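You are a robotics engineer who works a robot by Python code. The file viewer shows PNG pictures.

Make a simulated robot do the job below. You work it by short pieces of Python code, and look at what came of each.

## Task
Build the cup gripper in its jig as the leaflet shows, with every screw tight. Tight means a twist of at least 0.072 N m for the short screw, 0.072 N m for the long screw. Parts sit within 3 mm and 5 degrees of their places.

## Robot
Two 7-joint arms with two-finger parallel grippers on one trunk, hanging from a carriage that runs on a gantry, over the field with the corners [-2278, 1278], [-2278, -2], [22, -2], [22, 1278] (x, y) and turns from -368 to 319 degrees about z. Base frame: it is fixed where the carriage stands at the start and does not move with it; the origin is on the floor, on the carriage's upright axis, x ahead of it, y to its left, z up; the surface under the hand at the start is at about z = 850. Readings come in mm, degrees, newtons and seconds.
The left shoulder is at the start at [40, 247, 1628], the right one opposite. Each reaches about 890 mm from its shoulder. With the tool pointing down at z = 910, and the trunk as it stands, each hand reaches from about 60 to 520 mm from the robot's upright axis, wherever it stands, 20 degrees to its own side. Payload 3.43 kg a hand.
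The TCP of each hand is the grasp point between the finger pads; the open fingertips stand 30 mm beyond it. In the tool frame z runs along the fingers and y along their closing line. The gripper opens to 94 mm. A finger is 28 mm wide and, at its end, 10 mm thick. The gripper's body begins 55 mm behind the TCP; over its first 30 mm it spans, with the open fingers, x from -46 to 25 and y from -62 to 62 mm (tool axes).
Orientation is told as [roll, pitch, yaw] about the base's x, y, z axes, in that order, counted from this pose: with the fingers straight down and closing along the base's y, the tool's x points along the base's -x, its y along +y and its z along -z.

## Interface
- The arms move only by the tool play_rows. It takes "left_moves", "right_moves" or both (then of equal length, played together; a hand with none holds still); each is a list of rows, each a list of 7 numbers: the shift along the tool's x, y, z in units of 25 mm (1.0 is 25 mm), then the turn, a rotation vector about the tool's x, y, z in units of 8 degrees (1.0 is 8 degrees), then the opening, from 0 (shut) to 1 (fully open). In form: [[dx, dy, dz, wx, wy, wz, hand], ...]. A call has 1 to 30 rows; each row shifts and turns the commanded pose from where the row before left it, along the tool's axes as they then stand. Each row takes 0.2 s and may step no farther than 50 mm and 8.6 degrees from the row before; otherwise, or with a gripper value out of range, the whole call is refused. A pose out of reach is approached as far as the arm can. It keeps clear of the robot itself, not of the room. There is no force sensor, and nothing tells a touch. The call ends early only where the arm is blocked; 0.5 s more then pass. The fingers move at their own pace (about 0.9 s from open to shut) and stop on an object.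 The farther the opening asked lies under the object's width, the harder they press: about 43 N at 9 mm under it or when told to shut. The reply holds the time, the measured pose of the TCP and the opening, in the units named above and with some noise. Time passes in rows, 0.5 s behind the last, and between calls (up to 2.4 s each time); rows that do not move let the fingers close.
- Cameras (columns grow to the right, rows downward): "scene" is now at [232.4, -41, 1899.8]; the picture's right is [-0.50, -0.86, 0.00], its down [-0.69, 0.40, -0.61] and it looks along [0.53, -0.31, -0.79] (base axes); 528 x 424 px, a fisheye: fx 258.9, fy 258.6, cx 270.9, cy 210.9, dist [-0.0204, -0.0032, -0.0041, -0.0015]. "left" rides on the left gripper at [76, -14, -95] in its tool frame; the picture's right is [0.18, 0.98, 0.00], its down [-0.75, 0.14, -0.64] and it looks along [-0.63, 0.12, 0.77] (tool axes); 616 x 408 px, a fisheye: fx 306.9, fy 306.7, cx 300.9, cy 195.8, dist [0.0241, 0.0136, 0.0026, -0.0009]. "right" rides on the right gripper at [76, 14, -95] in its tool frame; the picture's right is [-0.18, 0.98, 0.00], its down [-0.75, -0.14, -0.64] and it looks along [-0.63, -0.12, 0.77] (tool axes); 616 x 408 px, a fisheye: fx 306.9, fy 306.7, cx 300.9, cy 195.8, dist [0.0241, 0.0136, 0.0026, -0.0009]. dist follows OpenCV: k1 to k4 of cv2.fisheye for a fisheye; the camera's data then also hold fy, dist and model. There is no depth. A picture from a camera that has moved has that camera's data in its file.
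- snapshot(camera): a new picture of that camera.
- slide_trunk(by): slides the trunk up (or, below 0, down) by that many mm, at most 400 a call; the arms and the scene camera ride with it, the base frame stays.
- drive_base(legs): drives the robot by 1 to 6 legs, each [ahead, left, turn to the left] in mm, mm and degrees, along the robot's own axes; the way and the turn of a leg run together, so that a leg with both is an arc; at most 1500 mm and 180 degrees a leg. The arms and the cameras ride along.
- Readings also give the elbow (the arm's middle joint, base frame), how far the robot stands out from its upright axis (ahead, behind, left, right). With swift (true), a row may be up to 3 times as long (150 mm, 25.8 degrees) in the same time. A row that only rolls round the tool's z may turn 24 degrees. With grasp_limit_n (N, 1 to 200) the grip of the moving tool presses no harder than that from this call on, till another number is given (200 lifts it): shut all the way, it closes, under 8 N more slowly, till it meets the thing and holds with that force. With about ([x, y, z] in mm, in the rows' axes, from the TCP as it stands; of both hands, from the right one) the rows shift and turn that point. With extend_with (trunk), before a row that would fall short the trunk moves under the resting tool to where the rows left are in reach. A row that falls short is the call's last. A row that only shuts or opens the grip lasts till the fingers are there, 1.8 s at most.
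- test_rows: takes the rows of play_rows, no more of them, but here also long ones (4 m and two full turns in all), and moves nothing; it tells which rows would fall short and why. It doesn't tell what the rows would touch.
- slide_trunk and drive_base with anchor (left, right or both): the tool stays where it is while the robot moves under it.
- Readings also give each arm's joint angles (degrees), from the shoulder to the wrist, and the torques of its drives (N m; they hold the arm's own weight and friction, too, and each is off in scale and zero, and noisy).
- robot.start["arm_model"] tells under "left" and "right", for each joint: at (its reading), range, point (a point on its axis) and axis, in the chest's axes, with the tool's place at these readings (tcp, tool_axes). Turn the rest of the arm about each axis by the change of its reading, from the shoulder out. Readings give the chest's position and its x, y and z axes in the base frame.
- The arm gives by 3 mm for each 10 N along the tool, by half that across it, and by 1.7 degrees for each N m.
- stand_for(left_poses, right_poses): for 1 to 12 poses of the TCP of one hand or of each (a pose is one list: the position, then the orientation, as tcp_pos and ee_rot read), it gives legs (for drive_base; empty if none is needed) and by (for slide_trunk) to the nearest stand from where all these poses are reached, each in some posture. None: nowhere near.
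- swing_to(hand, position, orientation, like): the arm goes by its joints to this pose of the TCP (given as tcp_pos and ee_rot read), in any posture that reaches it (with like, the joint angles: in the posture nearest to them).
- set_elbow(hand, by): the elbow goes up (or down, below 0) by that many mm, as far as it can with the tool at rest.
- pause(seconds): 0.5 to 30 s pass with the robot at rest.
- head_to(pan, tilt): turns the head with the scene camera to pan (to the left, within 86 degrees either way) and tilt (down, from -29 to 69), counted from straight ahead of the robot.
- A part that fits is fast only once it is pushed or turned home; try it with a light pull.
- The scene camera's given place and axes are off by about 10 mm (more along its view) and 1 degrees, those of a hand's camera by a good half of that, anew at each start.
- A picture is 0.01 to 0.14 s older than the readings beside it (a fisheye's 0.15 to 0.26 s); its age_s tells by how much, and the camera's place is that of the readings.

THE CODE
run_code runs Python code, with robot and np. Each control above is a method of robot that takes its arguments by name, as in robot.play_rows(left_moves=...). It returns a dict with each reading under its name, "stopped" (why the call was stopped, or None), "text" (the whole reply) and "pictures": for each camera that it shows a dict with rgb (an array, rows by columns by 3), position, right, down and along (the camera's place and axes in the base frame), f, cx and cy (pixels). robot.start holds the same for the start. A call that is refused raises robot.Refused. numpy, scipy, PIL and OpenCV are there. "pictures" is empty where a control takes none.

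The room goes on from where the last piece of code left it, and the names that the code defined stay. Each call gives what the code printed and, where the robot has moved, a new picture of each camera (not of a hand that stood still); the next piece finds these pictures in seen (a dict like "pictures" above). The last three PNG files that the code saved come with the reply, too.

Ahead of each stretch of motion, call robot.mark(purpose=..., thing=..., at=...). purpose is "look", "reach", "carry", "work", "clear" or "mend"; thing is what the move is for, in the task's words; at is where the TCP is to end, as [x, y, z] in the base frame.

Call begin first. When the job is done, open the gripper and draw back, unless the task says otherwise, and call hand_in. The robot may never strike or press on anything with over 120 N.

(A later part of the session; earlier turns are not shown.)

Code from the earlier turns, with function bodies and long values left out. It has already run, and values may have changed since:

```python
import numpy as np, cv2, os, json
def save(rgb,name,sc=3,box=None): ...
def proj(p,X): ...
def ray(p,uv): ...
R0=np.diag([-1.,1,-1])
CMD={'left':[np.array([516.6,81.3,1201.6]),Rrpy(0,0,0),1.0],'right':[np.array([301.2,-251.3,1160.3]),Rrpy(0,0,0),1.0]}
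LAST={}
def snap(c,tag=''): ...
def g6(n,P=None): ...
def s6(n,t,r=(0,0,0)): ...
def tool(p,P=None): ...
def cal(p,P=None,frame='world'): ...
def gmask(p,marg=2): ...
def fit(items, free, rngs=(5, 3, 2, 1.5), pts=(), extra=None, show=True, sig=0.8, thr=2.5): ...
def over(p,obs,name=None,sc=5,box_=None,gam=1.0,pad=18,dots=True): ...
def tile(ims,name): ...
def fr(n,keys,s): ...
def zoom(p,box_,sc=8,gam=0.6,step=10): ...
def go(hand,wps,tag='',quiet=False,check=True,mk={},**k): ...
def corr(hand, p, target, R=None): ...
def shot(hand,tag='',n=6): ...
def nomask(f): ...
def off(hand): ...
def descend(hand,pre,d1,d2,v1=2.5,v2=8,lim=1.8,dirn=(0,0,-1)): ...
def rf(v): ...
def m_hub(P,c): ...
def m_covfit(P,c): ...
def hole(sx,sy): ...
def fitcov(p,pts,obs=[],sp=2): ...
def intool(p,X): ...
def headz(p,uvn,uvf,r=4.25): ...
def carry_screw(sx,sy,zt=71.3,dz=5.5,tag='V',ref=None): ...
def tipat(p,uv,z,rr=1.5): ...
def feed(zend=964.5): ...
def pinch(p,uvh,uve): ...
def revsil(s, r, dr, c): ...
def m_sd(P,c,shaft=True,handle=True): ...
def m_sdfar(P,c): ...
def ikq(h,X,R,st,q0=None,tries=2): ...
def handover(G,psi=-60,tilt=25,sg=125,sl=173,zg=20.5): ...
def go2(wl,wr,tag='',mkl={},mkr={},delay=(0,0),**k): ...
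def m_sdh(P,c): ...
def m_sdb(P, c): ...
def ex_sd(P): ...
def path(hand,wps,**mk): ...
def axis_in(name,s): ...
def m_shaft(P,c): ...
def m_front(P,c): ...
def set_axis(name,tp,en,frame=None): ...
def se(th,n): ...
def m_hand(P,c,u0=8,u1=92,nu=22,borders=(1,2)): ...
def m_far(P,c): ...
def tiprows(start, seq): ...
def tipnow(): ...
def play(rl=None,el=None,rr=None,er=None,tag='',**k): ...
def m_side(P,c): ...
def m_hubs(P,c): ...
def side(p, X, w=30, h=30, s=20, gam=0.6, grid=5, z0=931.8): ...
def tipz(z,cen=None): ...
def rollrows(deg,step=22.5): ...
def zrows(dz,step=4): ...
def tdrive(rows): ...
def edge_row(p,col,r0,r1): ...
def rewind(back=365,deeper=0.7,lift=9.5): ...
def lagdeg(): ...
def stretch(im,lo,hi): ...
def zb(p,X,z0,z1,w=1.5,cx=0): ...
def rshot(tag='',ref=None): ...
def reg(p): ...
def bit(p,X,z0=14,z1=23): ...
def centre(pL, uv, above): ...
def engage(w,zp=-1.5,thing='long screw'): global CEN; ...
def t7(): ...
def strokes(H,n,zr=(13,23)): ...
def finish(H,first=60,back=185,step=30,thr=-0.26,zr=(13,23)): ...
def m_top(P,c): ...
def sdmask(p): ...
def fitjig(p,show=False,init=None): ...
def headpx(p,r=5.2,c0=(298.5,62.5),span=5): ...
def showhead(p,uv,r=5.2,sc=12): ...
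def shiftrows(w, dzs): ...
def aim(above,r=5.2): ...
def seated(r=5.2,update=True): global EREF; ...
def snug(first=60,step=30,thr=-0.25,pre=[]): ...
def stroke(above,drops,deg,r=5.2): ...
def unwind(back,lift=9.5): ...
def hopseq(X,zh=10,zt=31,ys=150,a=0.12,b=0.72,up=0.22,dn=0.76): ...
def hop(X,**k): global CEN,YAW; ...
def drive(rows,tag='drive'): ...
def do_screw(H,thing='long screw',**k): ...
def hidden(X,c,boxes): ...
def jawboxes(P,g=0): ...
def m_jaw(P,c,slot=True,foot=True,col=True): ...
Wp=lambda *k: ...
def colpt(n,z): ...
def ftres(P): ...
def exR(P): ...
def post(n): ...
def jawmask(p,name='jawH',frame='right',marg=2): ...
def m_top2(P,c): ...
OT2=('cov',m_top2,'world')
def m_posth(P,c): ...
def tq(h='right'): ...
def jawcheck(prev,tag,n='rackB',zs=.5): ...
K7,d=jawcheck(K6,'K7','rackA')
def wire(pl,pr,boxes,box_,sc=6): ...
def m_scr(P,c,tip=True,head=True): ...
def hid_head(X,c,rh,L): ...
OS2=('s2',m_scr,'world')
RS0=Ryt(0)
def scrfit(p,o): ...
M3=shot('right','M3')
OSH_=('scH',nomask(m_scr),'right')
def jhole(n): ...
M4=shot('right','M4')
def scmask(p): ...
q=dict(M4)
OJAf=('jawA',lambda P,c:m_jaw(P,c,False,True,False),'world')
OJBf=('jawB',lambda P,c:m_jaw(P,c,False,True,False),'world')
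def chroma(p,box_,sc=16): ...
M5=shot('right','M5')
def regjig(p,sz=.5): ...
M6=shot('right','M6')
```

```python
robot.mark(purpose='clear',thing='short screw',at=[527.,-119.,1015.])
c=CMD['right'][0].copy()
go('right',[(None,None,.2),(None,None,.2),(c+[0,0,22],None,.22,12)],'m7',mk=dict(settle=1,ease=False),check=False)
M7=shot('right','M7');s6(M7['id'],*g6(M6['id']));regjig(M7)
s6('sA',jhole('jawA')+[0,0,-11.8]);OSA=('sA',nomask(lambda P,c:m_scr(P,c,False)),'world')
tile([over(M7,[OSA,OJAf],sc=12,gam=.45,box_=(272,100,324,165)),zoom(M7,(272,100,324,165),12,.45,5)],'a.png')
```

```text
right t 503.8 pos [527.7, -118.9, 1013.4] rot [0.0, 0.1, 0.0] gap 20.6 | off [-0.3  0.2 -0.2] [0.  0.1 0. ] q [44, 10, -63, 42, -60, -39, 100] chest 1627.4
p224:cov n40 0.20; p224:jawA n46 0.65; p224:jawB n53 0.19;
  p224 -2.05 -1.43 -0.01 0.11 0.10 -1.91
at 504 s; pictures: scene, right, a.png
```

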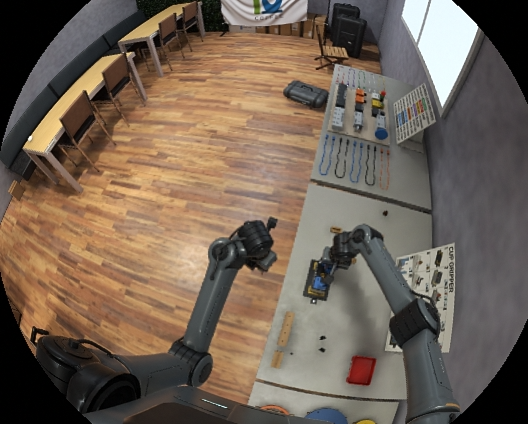

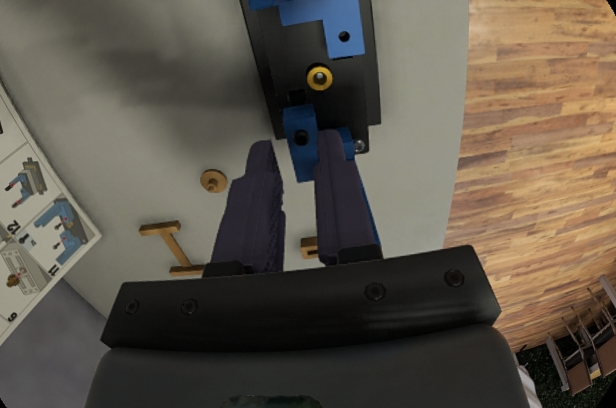

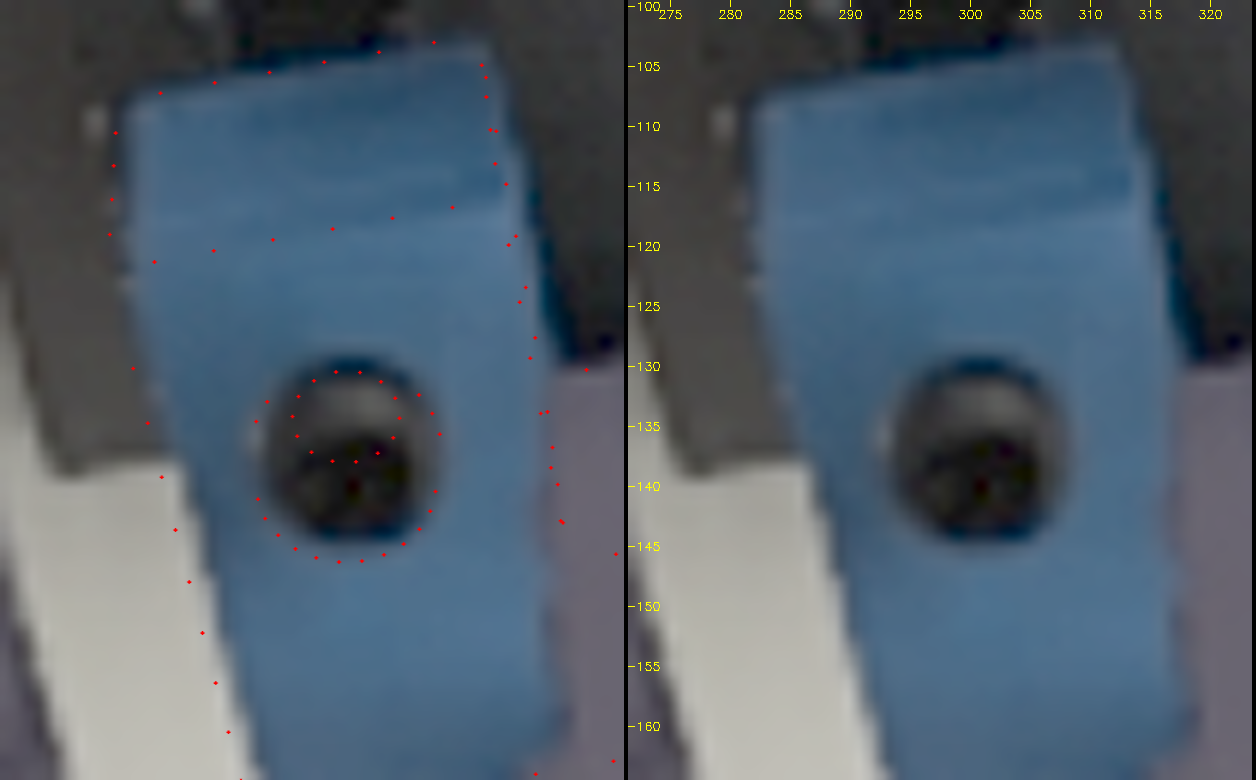

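```python
S2p=g6('s2')[0];ARM=np.array([-0.5,-0.5,-2.0])
robot.mark(purpose='reach',thing='short screw',at=[182.8,-69.4,892.])
tg=S2p+[1.5,0,64]-ARM
go('right',[([522,-140,1020],RS0,.22,25),([490,-163,1022],RS0,.22),([385,-158,1010],RS0,.22),([tg[0]+12,tg[1]-6,960],RS0,.24),(tg,RS0,.24,25)],'n1',mk=dict(settle=2))
N1=shot('right','N1');s6(N1['id'],ARM);X=scrfit(N1,OS2)
over(N1,[OS2],'a.png',sc=12,gam=.7,pad=25)
```

```text
right t 507.4 pos [184.1, -69.1, 915.9] rot [0.0, -0.3, 0.1] gap 22.7 | off [ 0.8 -0.2  0.4] [ 0.  -0.3  0.1] q [16, 24, -88, 82, -29, -55, 113] chest 1627.1
p225:s2 n29 0.11;
  p225 -0.19 -0.48
screw tip in tool [ 3.48 -0.74 64.21]
at 507 s; pictures: scene, right, a.png
```

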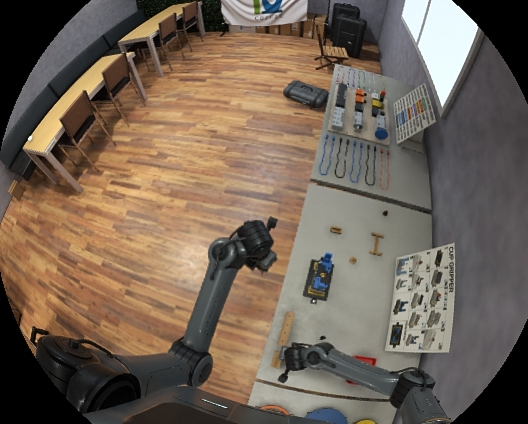

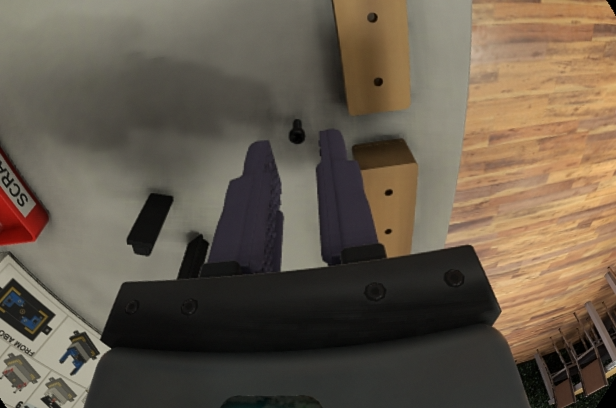

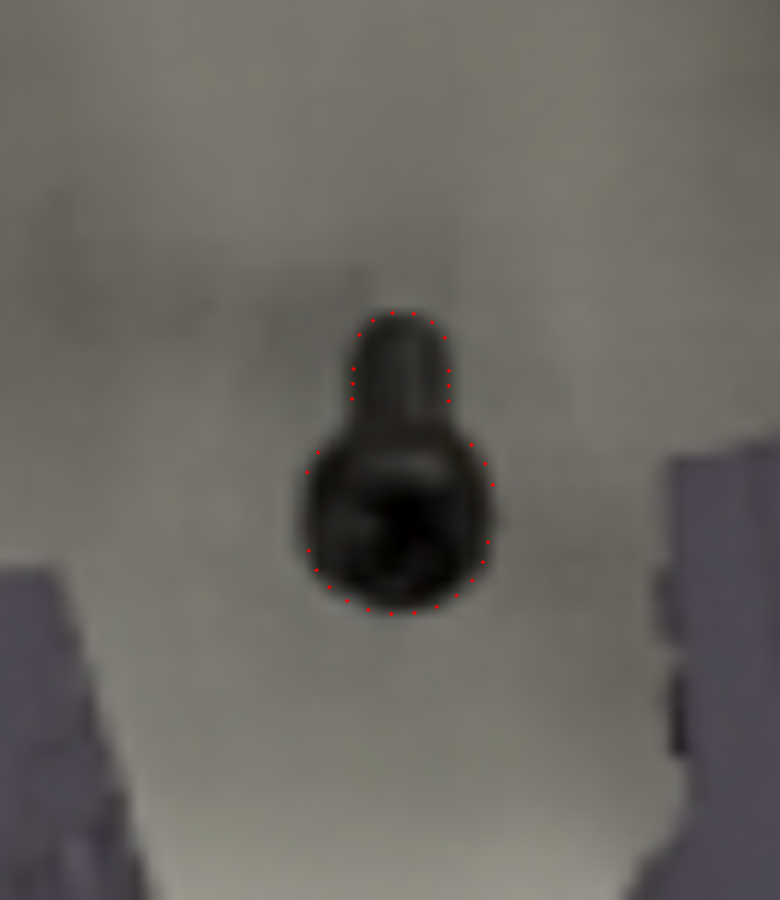

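```python
c=CMD['right'][0]+RS0@[X[0]-1.5,X[1]-0.1,0];dz=X[2]-42.7
go('right',[(c+[0,0,-dz+9],RS0,.17,12),(c+[0,0,-dz],RS0,.17,5)],'n2',mk=dict(settle=1,ease=False),check=False)
N2=shot('right','N2');s6(N2['id'],g6(N1['id'])[0]);X=scrfit(N2,OS2)
if abs(X[1]-0.1)<0.9 and abs(X[0]-1.5)<2.5:
    go('right',[(None,None,0)],mk=dict(settle=1),check=False)
N3=shot('right','N3');s6('scH',R0@X)
tile([over(p,[OSH_],sc=14,gam=.5,box_=(278,122,320,185)) for p in(N2,N3)],'a.png')
```

```text
right t 508.6 pos [180.6, -70.5, 894.7] rot [0.0, -0.2, 0.1] gap 15.8 | off [-0.8 -0.7  0.7] [ 0.  -0.2  0.1] q [16, 22, -90, 76, -26, -52, 111] chest 1627.1
p226:s2 n26 0.26;
  p226 1.78 -1.09
screw tip in tool [ 1.91  1.28 42.85]
at 509 s; pictures: scene, right, a.png
```

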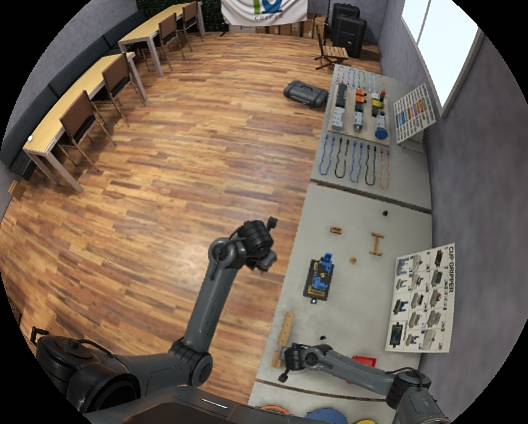

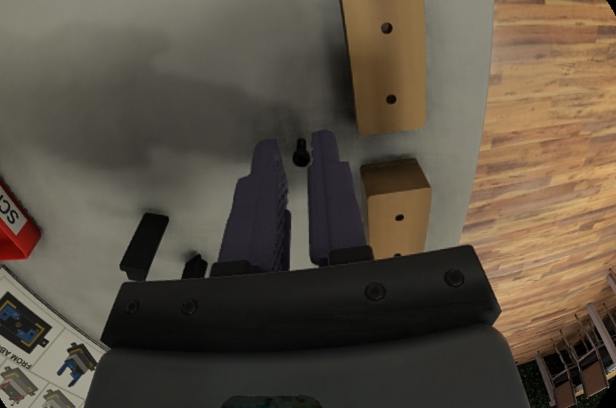

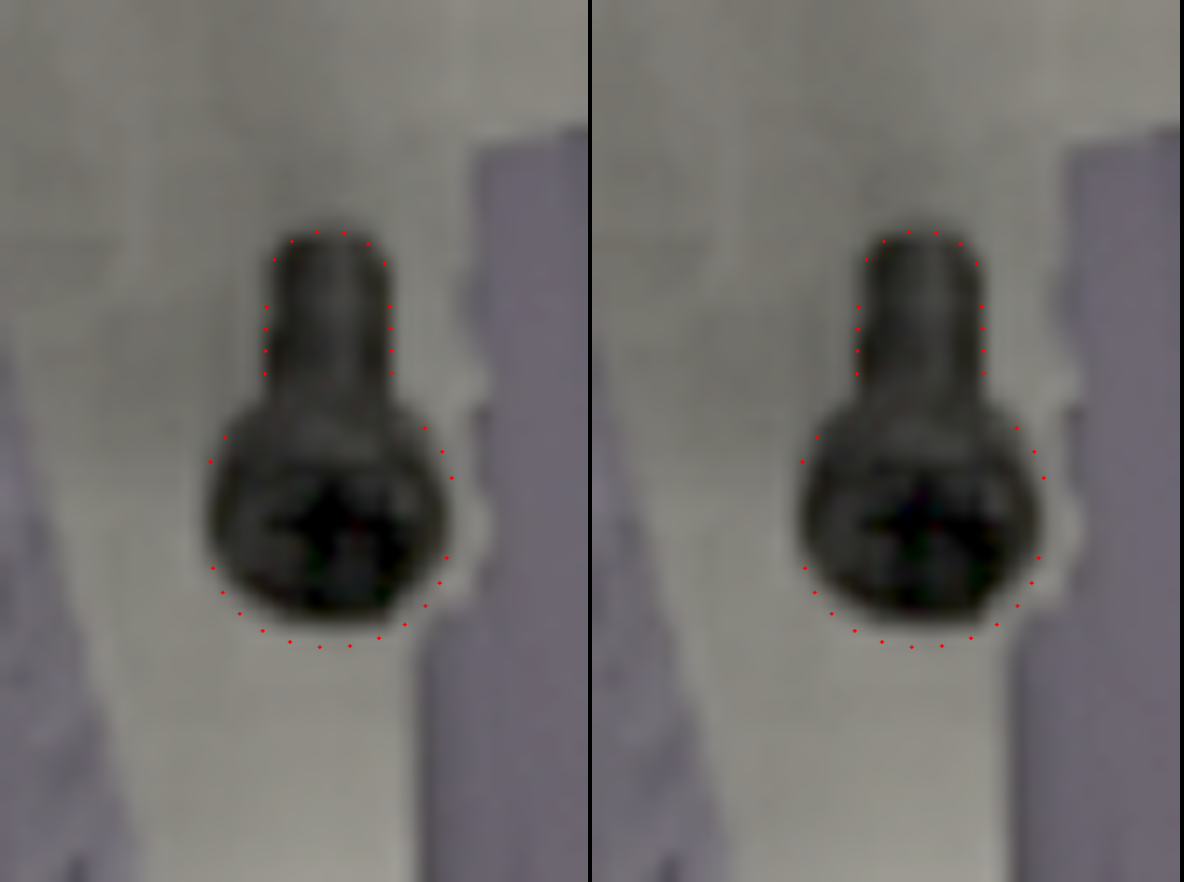

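```python
go('right',[(CMD['right'][0]+[-0.3,1.0,-0.6],RS0,.17,3)],'n3',mk=dict(settle=0,ease=False),check=False)
N3=shot('right','N3');s6(N3['id'],g6(N2['id'])[0]);X=scrfit(N3,OS2)
assert abs(X[1]-0.1)<1.0
go('right',[(None,None,0)],mk=dict(settle=1),check=False)
N4=shot('right','N4');s6('scH',R0@X)
tile([over(p,[OSH_],sc=14,gam=.5,box_=(278,122,320,185)) for p in(N3,N4)],'a.png')
```

```text
right t 509.1 pos [180.7, -68.9, 893.3] rot [0.0, -0.2, 0.1] gap 15.8 | off [-0.4 -0.1 -0.1] [ 0.  -0.2  0.1] q [16, 21, -90, 76, -26, -52, 111] chest 1627.1
p228:s2 n31 0.36;
  p228 1.10 -1.84
screw tip in tool [ 1.54  0.37 41.95]
right t 510.0 pos [180.7, -69.0, 893.4] rot [0.0, -0.2, 0.1] gap 7.8 | off [-0.4 -0.2  0. ] [ 0.  -0.2  0.1] q [16, 21, -90, 76, -26, -52, 111] chest 1627.1
at 510 s; pictures: scene, right, a.png
```

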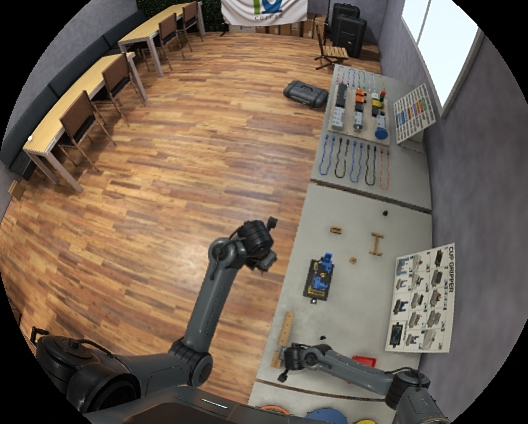

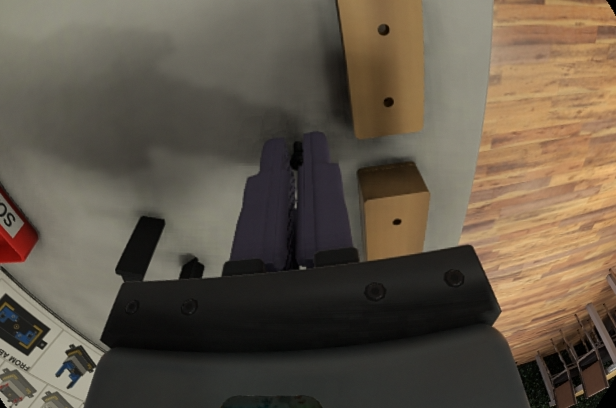

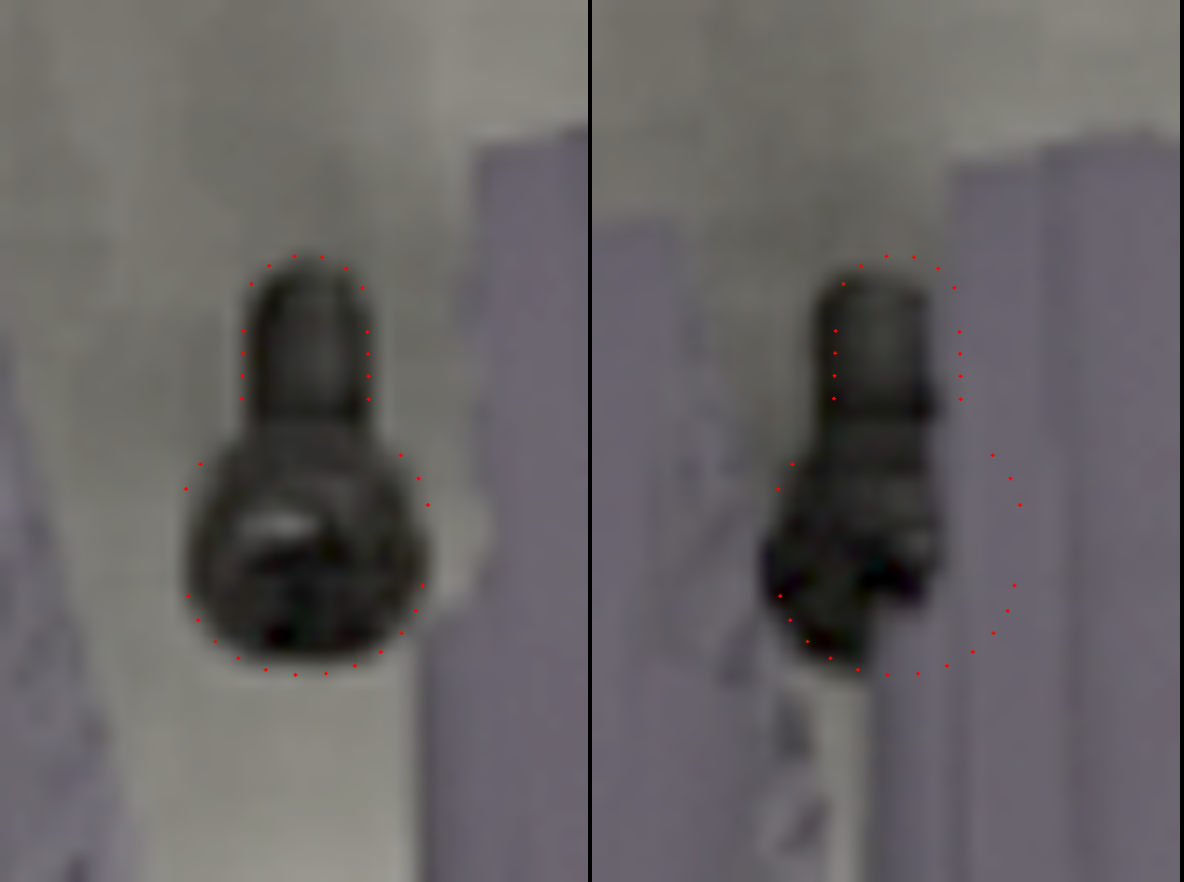

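```python
import inspect
ps=snap('scene','s_a'); save(ps['rgb'],'sc.png',2)
HB=jhole('jawB');HA=jhole('jawA');print(HB,HA)
ST2=np.array([1.0,-0.35,42.0])
print('K7' in globals(), K7['id'], tool(K7)[0], K7['cmd'][0])
for nm in ['N1','N2','N3','N4','N5','N6','K8','K9']:
    if nm in globals():
        p=globals()[nm]; print(nm,p.get('id'),tool(p)[0].round(1), p['cmd'][0].round(1) if 'cmd' in p else None, g6(p['id']))
tg=corr('right',K7,HB+[0,0,4.5]-RS0@ST2);print(tg)
```

```text
[475.76808149 -88.65750134 957.92559938] [ 525.34594433 -118.9513438   958.4451902 ]
True p216 [ 555.32604701 -104.4962033  1025.2640958 ] [ 557.09262491 -104.06016479 1027.12994387]
N1 p225 [184.5 -68.6 913.7] [183.3 -68.9 915.5] (array([-0.18640519, -0.47996286, -2.        ]), array([0., 0., 0.]))
N2 p226 [183.1 -70.7 892.4] [181.4 -69.8 894. ] (array([ 1.78047287, -1.09291577, -2.        ]), array([0., 0., 0.]))
N3 p228 [182.7 -69.8 891.5] [181.1 -68.8 893.4] (array([ 1.09590378, -1.83742898, -2.        ]), array([0., 0., 0.]))
N4 p229 [181.6 -68.  893.5] [181.1 -68.8 893.4] (array([0., 0., 0.]), array([0., 0., 0.]))
N5 p80 [475.6 -88.3 975.5] [476.2 -85.5 972.8] (array([-0.32699335, -1.71386316,  1.33184456]), array([-0.00547152, -0.00225435,  0.00058165]))
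N6 p81 [475.9 -88.6 967.7] [476.4 -85.8 963.3] (array([-1.35637376, -1.40387326, -0.84419845]), array([-0.00053072,  0.00946559,  0.01182603]))
K8 p217 [ 555.4 -104.2 1069.6] [ 557.1 -104.1 1072.1] (array([-1.20755173, -0.56602075, -1.94427839]), array([0.06375144, 0.02396187, 0.26734754]))
[ 478.53465939  -87.87146282 1006.29144746]
at 510 s; pictures: sc.png
```

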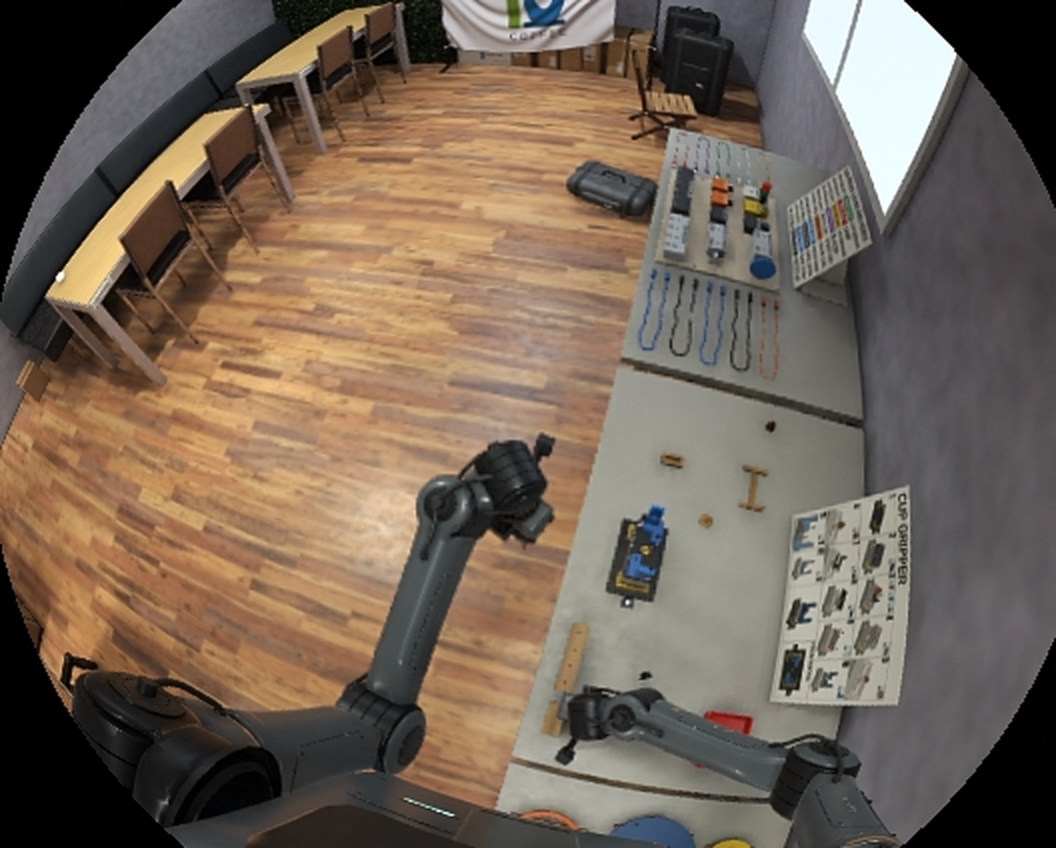

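```python
robot.mark(purpose='carry',thing='short screw',at=[float(tg[0]),float(tg[1]),float(tg[2]-15)])
c0=CMD['right'][0]
wps=[(c0+[0,0,30],None,0,15),((385,-150,1008),None,0),((476,-150,1020),None,0),((tg[0],tg[1]-12,1016),None,0,25),(tg,None,0,8)]
go('right',wps,'sc2',mk=dict(settle=2))
S2a=shot('right','S2a')
save(S2a['rgb'],'a.png',2)
```

```text
right t 513.9 pos [477.9, -88.5, 1006.8] rot [-0.1, -0.1, 0.2] gap 7.8 | off [-0.6 -0.6  0.5] [-0.1 -0.1  0.2] q [39, 12, -65, 54, -61, -43, 109] chest 1626.9
at 514 s; pictures: scene, right, a.png
```

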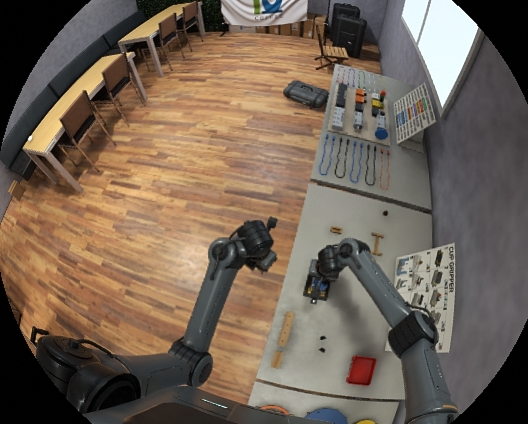

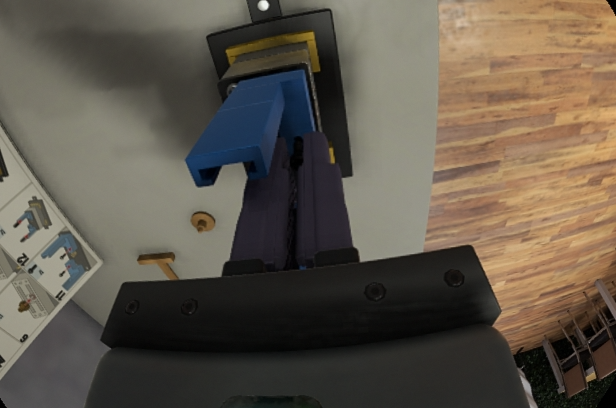

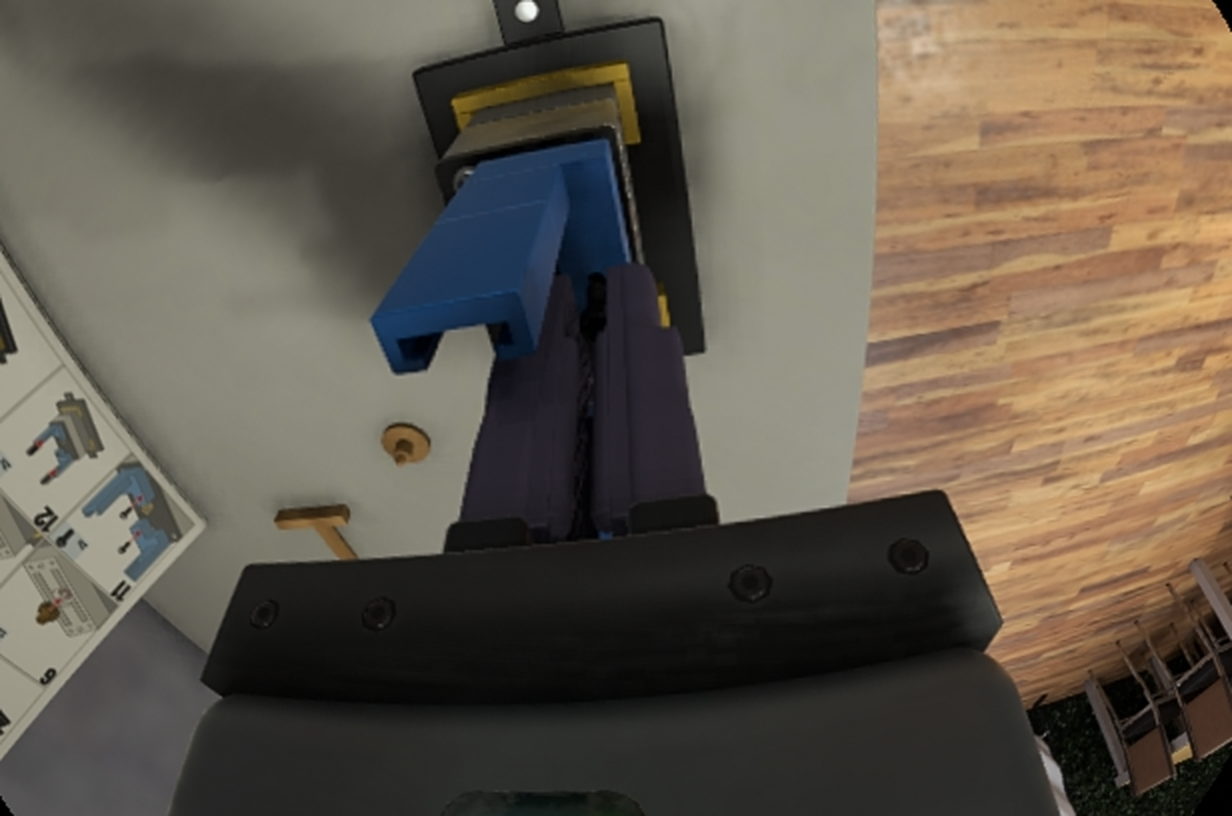

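```python
p=S2a
s6(p['id'],*g6(K7['id']))
regjig(p)
print(g6(p['id']))
print('hole in tool',intool(p,HB),'tip',ST2)
im1=zoom(p,(275,120,325,180),sc=14,gam=0.5)
im2=over(p,[OJBf,OT2],sc=6,box_=(210,60,340,200),gam=0.6)
print(type(im1),type(im2))
print(proj(cal(p),HB), proj(cal(p,frame='tool'),ST2))
```

```text
p230:cov n28 0.26; p230:jawB n37 0.80;
  p230 -1.80 -1.51 0.07 0.04 0.22 -2.04
(array([-1.80449152, -1.51078325, -2.03646962]), array([0.06504964, 0.04452924, 0.2208491 ]))
hole in tool [ 1.07500084  0.52685785 45.98661669] tip [ 1.   -0.35 42.  ]
<class 'numpy.ndarray'> <class 'numpy.ndarray'>
[299.81118706 140.48819354] [298.18017588 144.59234287]
at 514 s; pictures: none, as the robot has not moved
```

```python
tile([im1,im2],'a.png')
c=chroma(p,(280,125,320,175),sc=16)
print(type(c))
if isinstance(c,np.ndarray): tile([c],'b.png')
```

```text
<class 'numpy.ndarray'>
at 514 s; pictures: a.png, b.png
```

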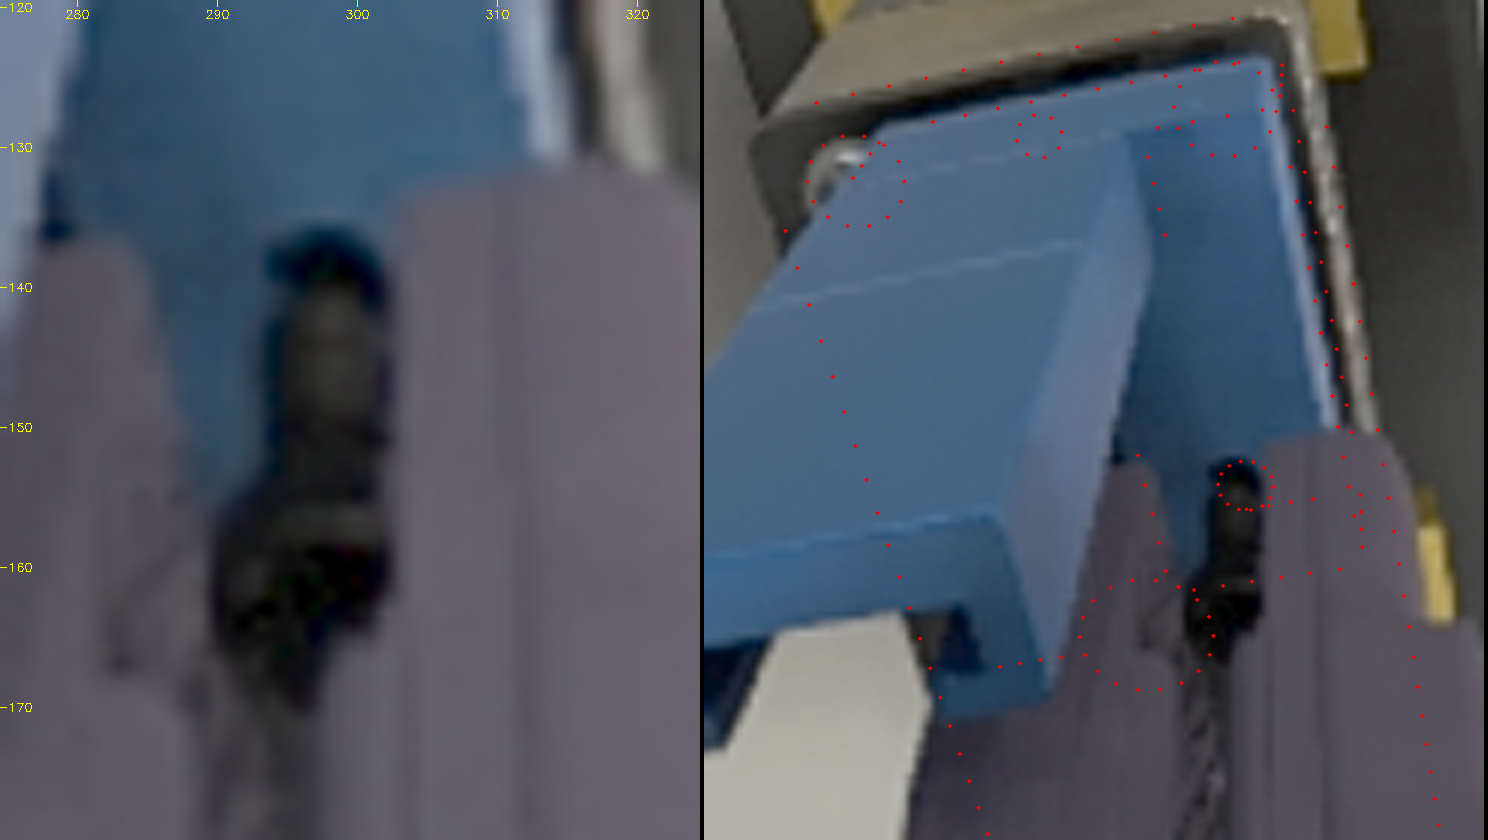

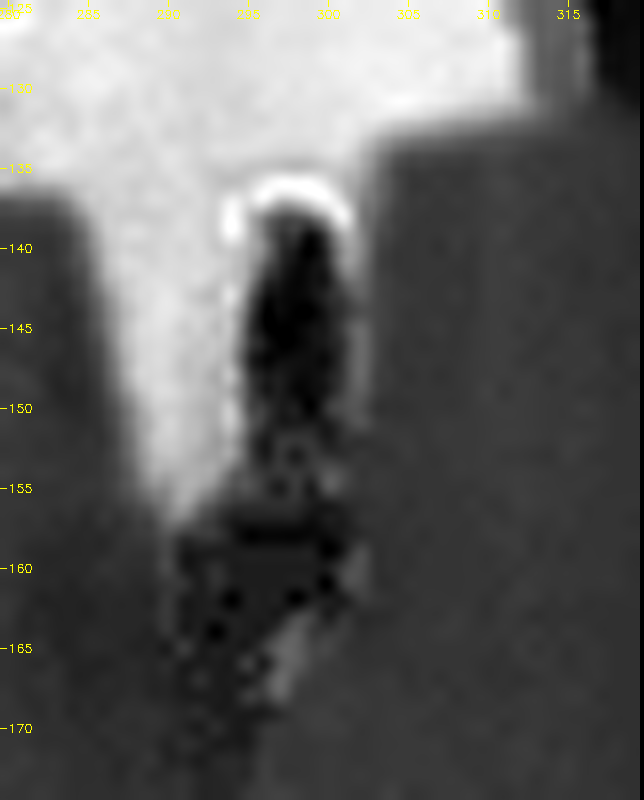

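```python
qt=cal(p,frame='tool')
def attz(qt,uv,z):
    o=qt['position'];d=ray(qt,uv);return o+d*(z-o[2])/d[2]
for z in (45.5,46,46.5): print('hole',attz(qt,(297.9,139.6),z))
print('tip',attz(qt,(297.8,144.2),42))
for X in ([1,-.35,42],[1,-.35,27],[1,-.35,46]): print(X,proj(qt,X))
print(proj(qt,[1+2.4,-.35,46]),proj(qt,[1,-.35+2.4,46]))
```

```text
hole [ 2.06358433 -0.32012213 45.5       ]
hole [ 1.79033509 -0.37546353 46.        ]
hole [ 1.51708585 -0.43080494 46.5       ]
tip [ 1.27037035 -0.50102446 42.        ]
[1, -0.35, 42] [298.18017588 144.59234287]
[1, -0.35, 27] [298.00352338 160.12820938]
[1, -0.35, 46] [298.22342661 140.85711901]
[297.37950865 136.9980643 ] [302.64400547 140.14371467]
at 514 s; pictures: none, as the robot has not moved
```

```python
robot.mark(purpose='carry',thing='short screw',at=[478.1,-87.9,991.3])
tq()
ok=descend('right',[-0.4,0.1,-0.5],6.5,0,v1=2.2)
S2b=shot('right','S2b')
tile([zoom(S2a,(275,120,325,180),sc=12,gam=0.5),zoom(S2b,(275,120,325,180),sc=12,gam=0.5)],'a.png')
```

```text
right t 514.9 pos [477.8, -86.9, 999.2] rot [-0.1, 0.0, 0.2] gap 7.8 | off [-0.3  0.9 -0.1] [-0.1 -0.   0.2] q [39, 11, -66, 52, -60, -42, 108] chest 1626.7
  tau [17.88, -1.65, 4.93, 4.61, 0.14, 0.06, -0.03]
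at 515 s; pictures: scene, right, a.png
```

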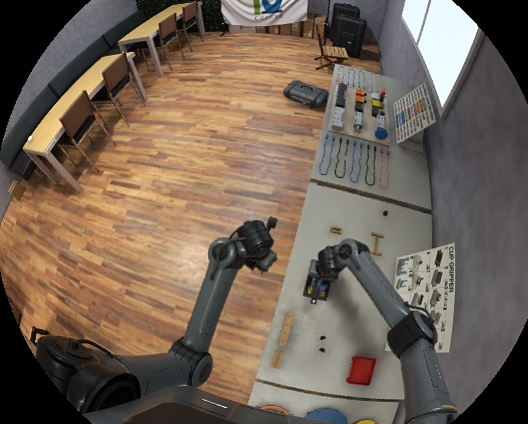

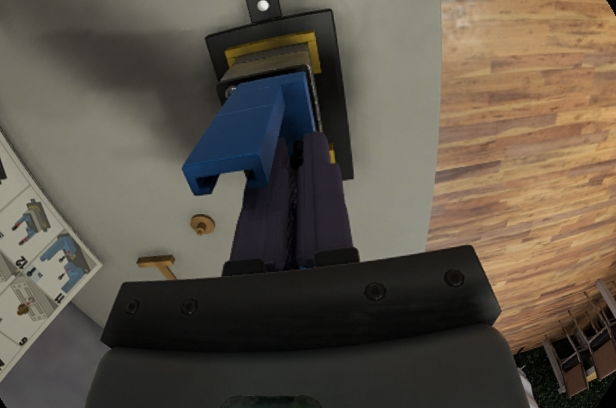

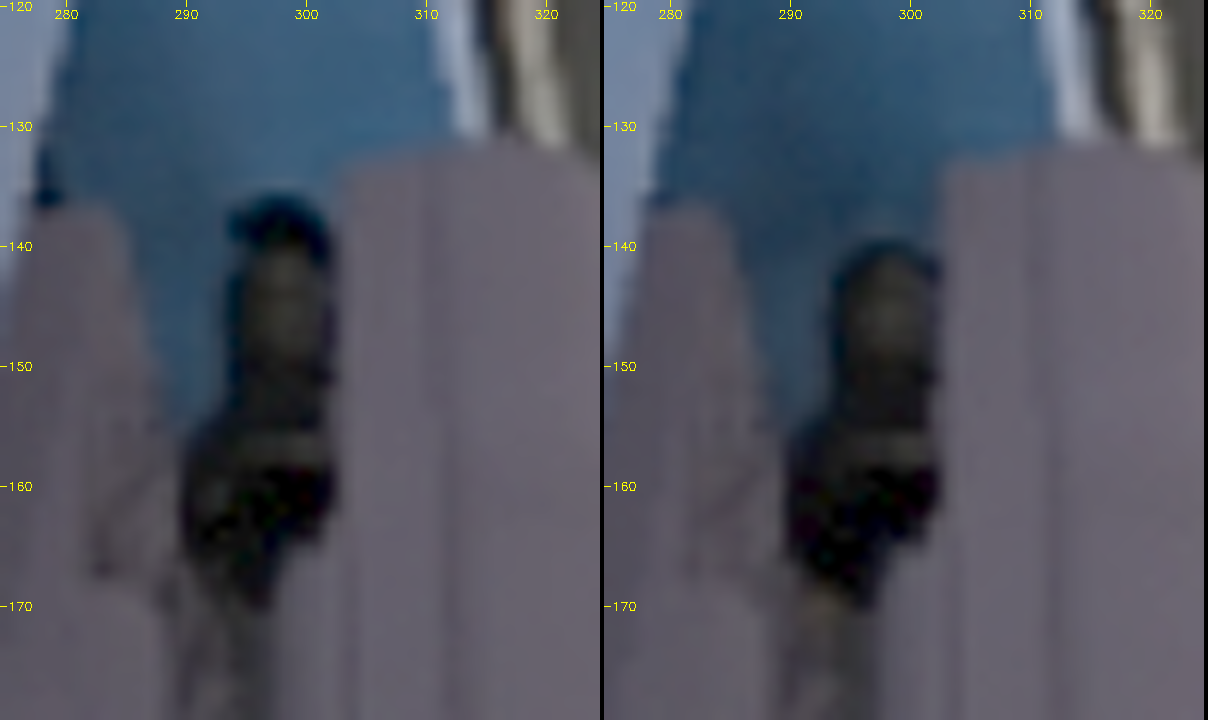

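```python
p=S2b
s6(p['id'],*g6(S2a['id']))
regjig(p)
print('hole in tool',intool(p,HB),'tip',ST2, tool(p)[0],tool(S2a)[0])
tile([over(S2a,[OJBf,OT2],sc=6,box_=(210,60,340,200),gam=0.6),over(p,[OJBf,OT2],sc=6,box_=(210,60,340,200),gam=0.6)],'a.png')
```

```text
p231:cov n24 0.50; p231:jawB n42 0.32;
  p231 -1.07 -1.56 0.06 0.05 0.21 -1.92
hole in tool [ 1.77144079 -0.2159913  39.24528684] tip [ 1.   -0.35 42.  ] [477.56172234 -88.44686868 997.16990699] [ 476.85524377  -89.14706328 1003.91234234]
at 515 s; pictures: a.png
```

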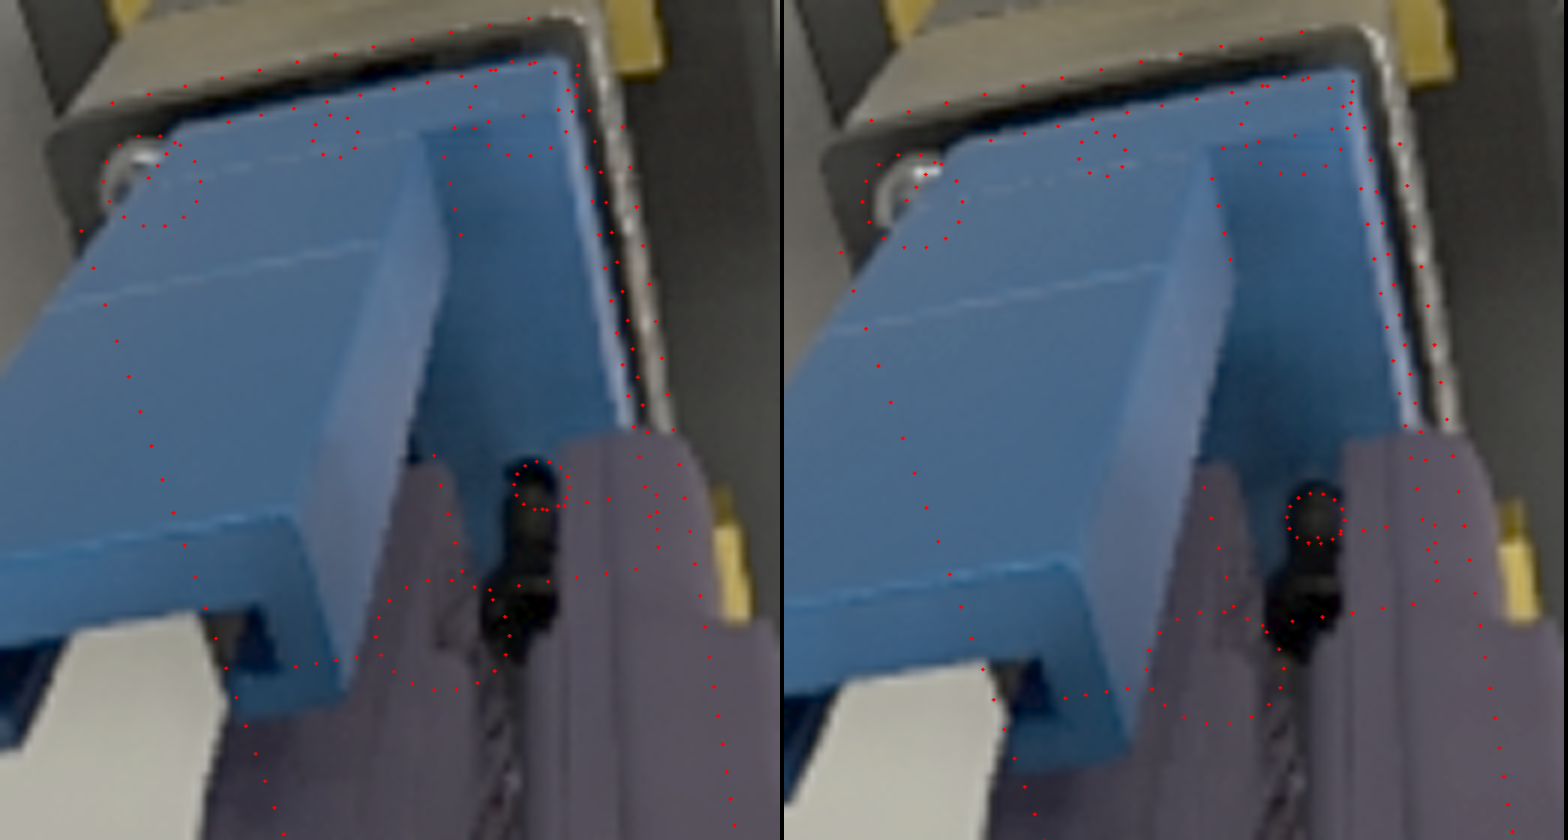

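```python
bx=(285,128,312,170)
tile([zoom(N4,bx,sc=18,gam=0.5,step=5),zoom(S2a,bx,sc=18,gam=0.5,step=5),zoom(S2b,bx,sc=18,gam=0.5,step=5)],'a.png')
for q in (N4,S2a,S2b):
    a=q['rgb'].astype(float)
    print(q['id'])
    for ch in range(3): print(np.round(a[132:150,297:300,ch].mean(1)).astype(int))
print(LAST['right_joint torques'])
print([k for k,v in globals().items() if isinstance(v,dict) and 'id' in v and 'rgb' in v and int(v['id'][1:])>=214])
```

```text
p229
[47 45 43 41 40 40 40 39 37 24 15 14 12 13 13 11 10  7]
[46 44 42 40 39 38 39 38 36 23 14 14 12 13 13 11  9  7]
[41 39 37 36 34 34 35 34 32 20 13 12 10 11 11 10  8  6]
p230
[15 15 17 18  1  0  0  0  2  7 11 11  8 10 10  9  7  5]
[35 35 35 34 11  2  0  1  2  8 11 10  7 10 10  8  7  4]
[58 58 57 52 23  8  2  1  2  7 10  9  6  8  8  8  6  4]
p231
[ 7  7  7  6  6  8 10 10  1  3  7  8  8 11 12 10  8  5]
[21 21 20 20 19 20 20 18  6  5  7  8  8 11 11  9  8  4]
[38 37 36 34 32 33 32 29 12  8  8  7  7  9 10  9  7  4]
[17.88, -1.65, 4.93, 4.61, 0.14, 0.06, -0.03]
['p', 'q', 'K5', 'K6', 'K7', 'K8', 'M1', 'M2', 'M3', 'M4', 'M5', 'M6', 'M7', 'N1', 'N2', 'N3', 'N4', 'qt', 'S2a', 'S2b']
at 515 s; pictures: a.png
```

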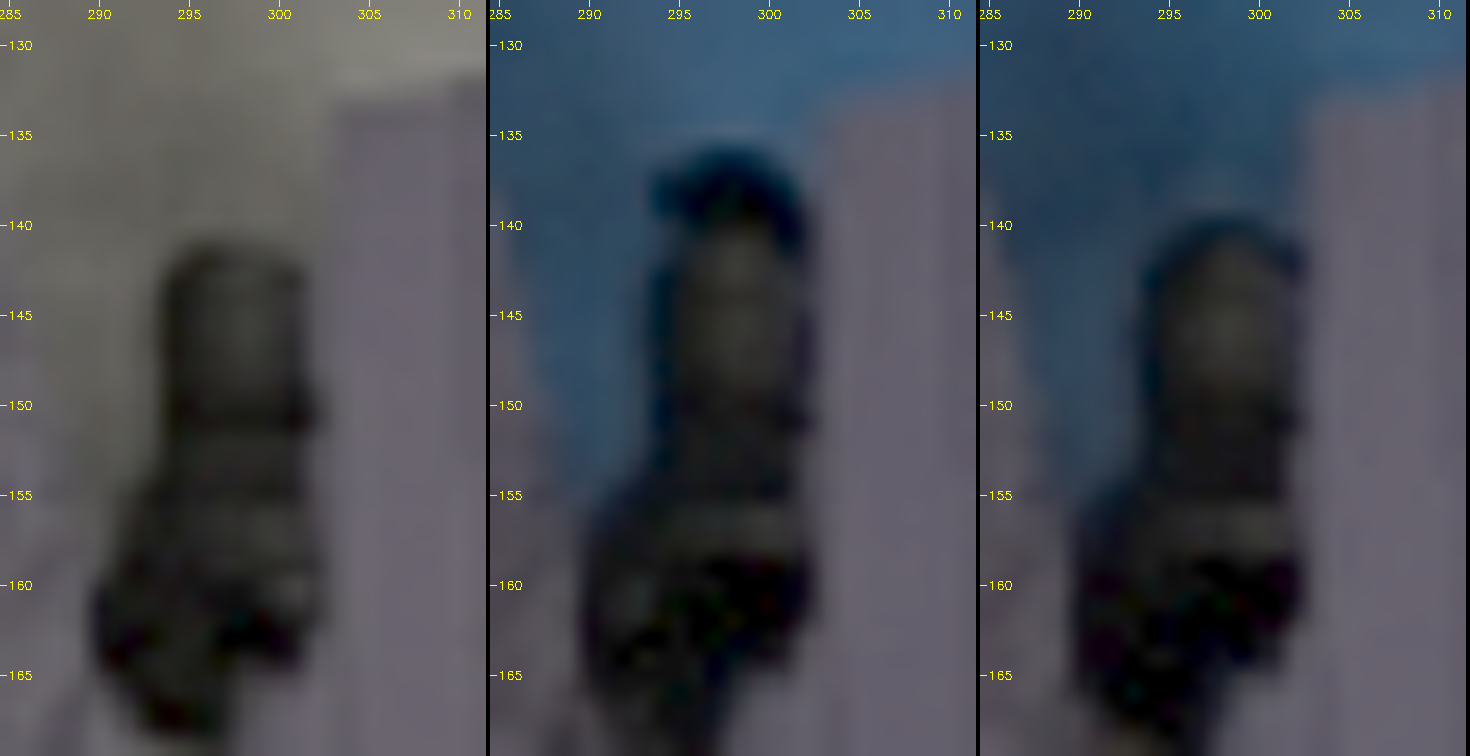

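```python
for nm in ['M1','M2','M3','M4','M5','M6','M7']:
    q=globals()[nm];print(nm,q['id'],q['cmd'][0].round(1),q['cmd'][2],tool(q)[0].round(1),intool(q,HA).round(1))
tile([zoom(globals()[nm],bx,sc=12,gam=0.5,step=5) for nm in ['M4','M5','M6','M7']],'a.png')
import cv2
# relative motion of the jaw between the two pictures
def shiftof(a,b,box_):
    u0,v0,u1,v1=box_
    A=a['rgb'][v0:v1,u0:u1].astype(np.float32);best=None
    out=[]
    for du in np.arange(-4,4.01,.25):
        for dv in np.arange(-2,14.01,.25):
            M=np.float32([[1,0,-du],[0,1,-dv]])
            B=cv2.warpAffine(b['rgb'].astype(np.float32),M,(616,408))[v0:v1,u0:u1]
            x=(A-A.mean((0,1))).ravel();y=(B-B.mean((0,1))).ravel()
            out.append((x@y/np.sqrt((x@x)*(y@y)),du,dv))
    return max(out)
for box_ in [(295,62,315,80),(276,76,292,90),(250,140,272,160),(305,105,322,125),(272,126,282,136)]:
    print(box_,shiftof(S2a,S2b,box_))
```

```text
M1 p218 [ 373.8 -110.4  915.7] 0.24 [ 374.  -109.7  913.1] [-151.3   -9.3  -45.4]
M2 p219 [ 372.1 -112.4  894.8] 0.17 [ 372.1 -111.6  892.3] [-153.1   -7.2  -66.4]
M3 p220 [ 372.1 -112.4  894.8] 0 [ 372.9 -111.3  894.5] [-152.3   -7.5  -64.2]
M4 p221 [ 528.4 -118.7 1007.6] 0 [ 527.3 -118.9 1005.3] [ 1.8 -0.1 46.8]
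M5 p222 [ 528.  -119.1 1000.6] 0 [ 526.4 -119.4  999.2] [ 1.   0.4 40.8]
M6 p223 [ 528.  -119.1  991.6] 0 [ 525.7 -118.9  990. ] [ 0.2 -0.  31.5]
M7 p224 [ 528.  -119.1 1013.6] 0.22 [ 526.4 -119.7 1011.6] [ 1.   0.8 53.2]
(295, 62, 315, 80) (np.float32(0.9348553), np.float64(0.75), np.float64(1.75))
(276, 76, 292, 90) (np.float32(0.9621463), np.float64(0.5), np.float64(2.5))
(250, 140, 272, 160) (np.float32(0.9447846), np.float64(-0.5), np.float64(8.5))
(305, 105, 322, 125) (np.float32(0.9740507), np.float64(1.25), np.float64(4.75))
(272, 126, 282, 136) (np.float32(0.9857942), np.float64(1.25), np.float64(0.25))
at 515 s; pictures: a.png
```

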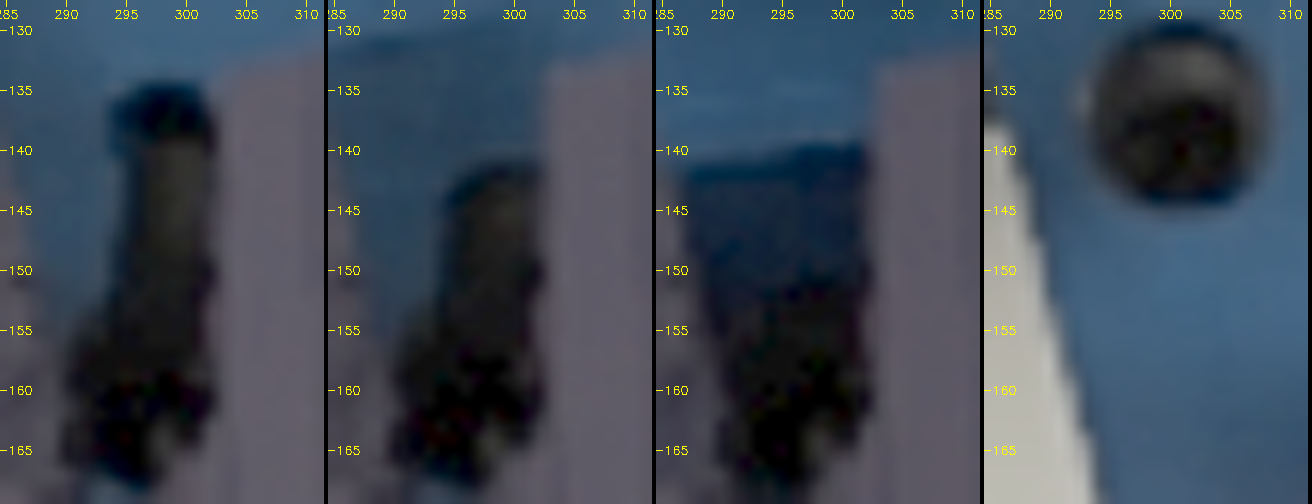

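```python
print(tq())
ok=descend('right',[0,0,0],4.0,0,v1=2.0)
S2c=shot('right','S2c')
tile([zoom(q,bx,sc=14,gam=0.5,step=5) for q in (S2a,S2b,S2c)],'a.png')
for box_ in [(276,79,292,93),(250,148,272,168)]: print(box_,shiftof(S2b,S2c,box_))
```

```text
[17.88, -1.65, 4.93, 4.61, 0.14, 0.06, -0.03]
right t 515.6 pos [477.6, -86.4, 995.9] rot [-0.1, -0.1, 0.2] gap 7.8 | off [-0.5  1.4  0.6] [-0.1 -0.1  0.2] q [39, 11, -66, 52, -59, -42, 107] chest 1626.7
  tau [18.27, -1.46, 5.08, 4.91, 0.09, -0.03, 0.08]
(276, 79, 292, 93) (np.float32(0.97400516), np.float64(-0.5), np.float64(4.5))
(250, 148, 272, 168) (np.float32(0.95854163), np.float64(-2.25), np.float64(10.25))
at 516 s; pictures: scene, right, a.png
```

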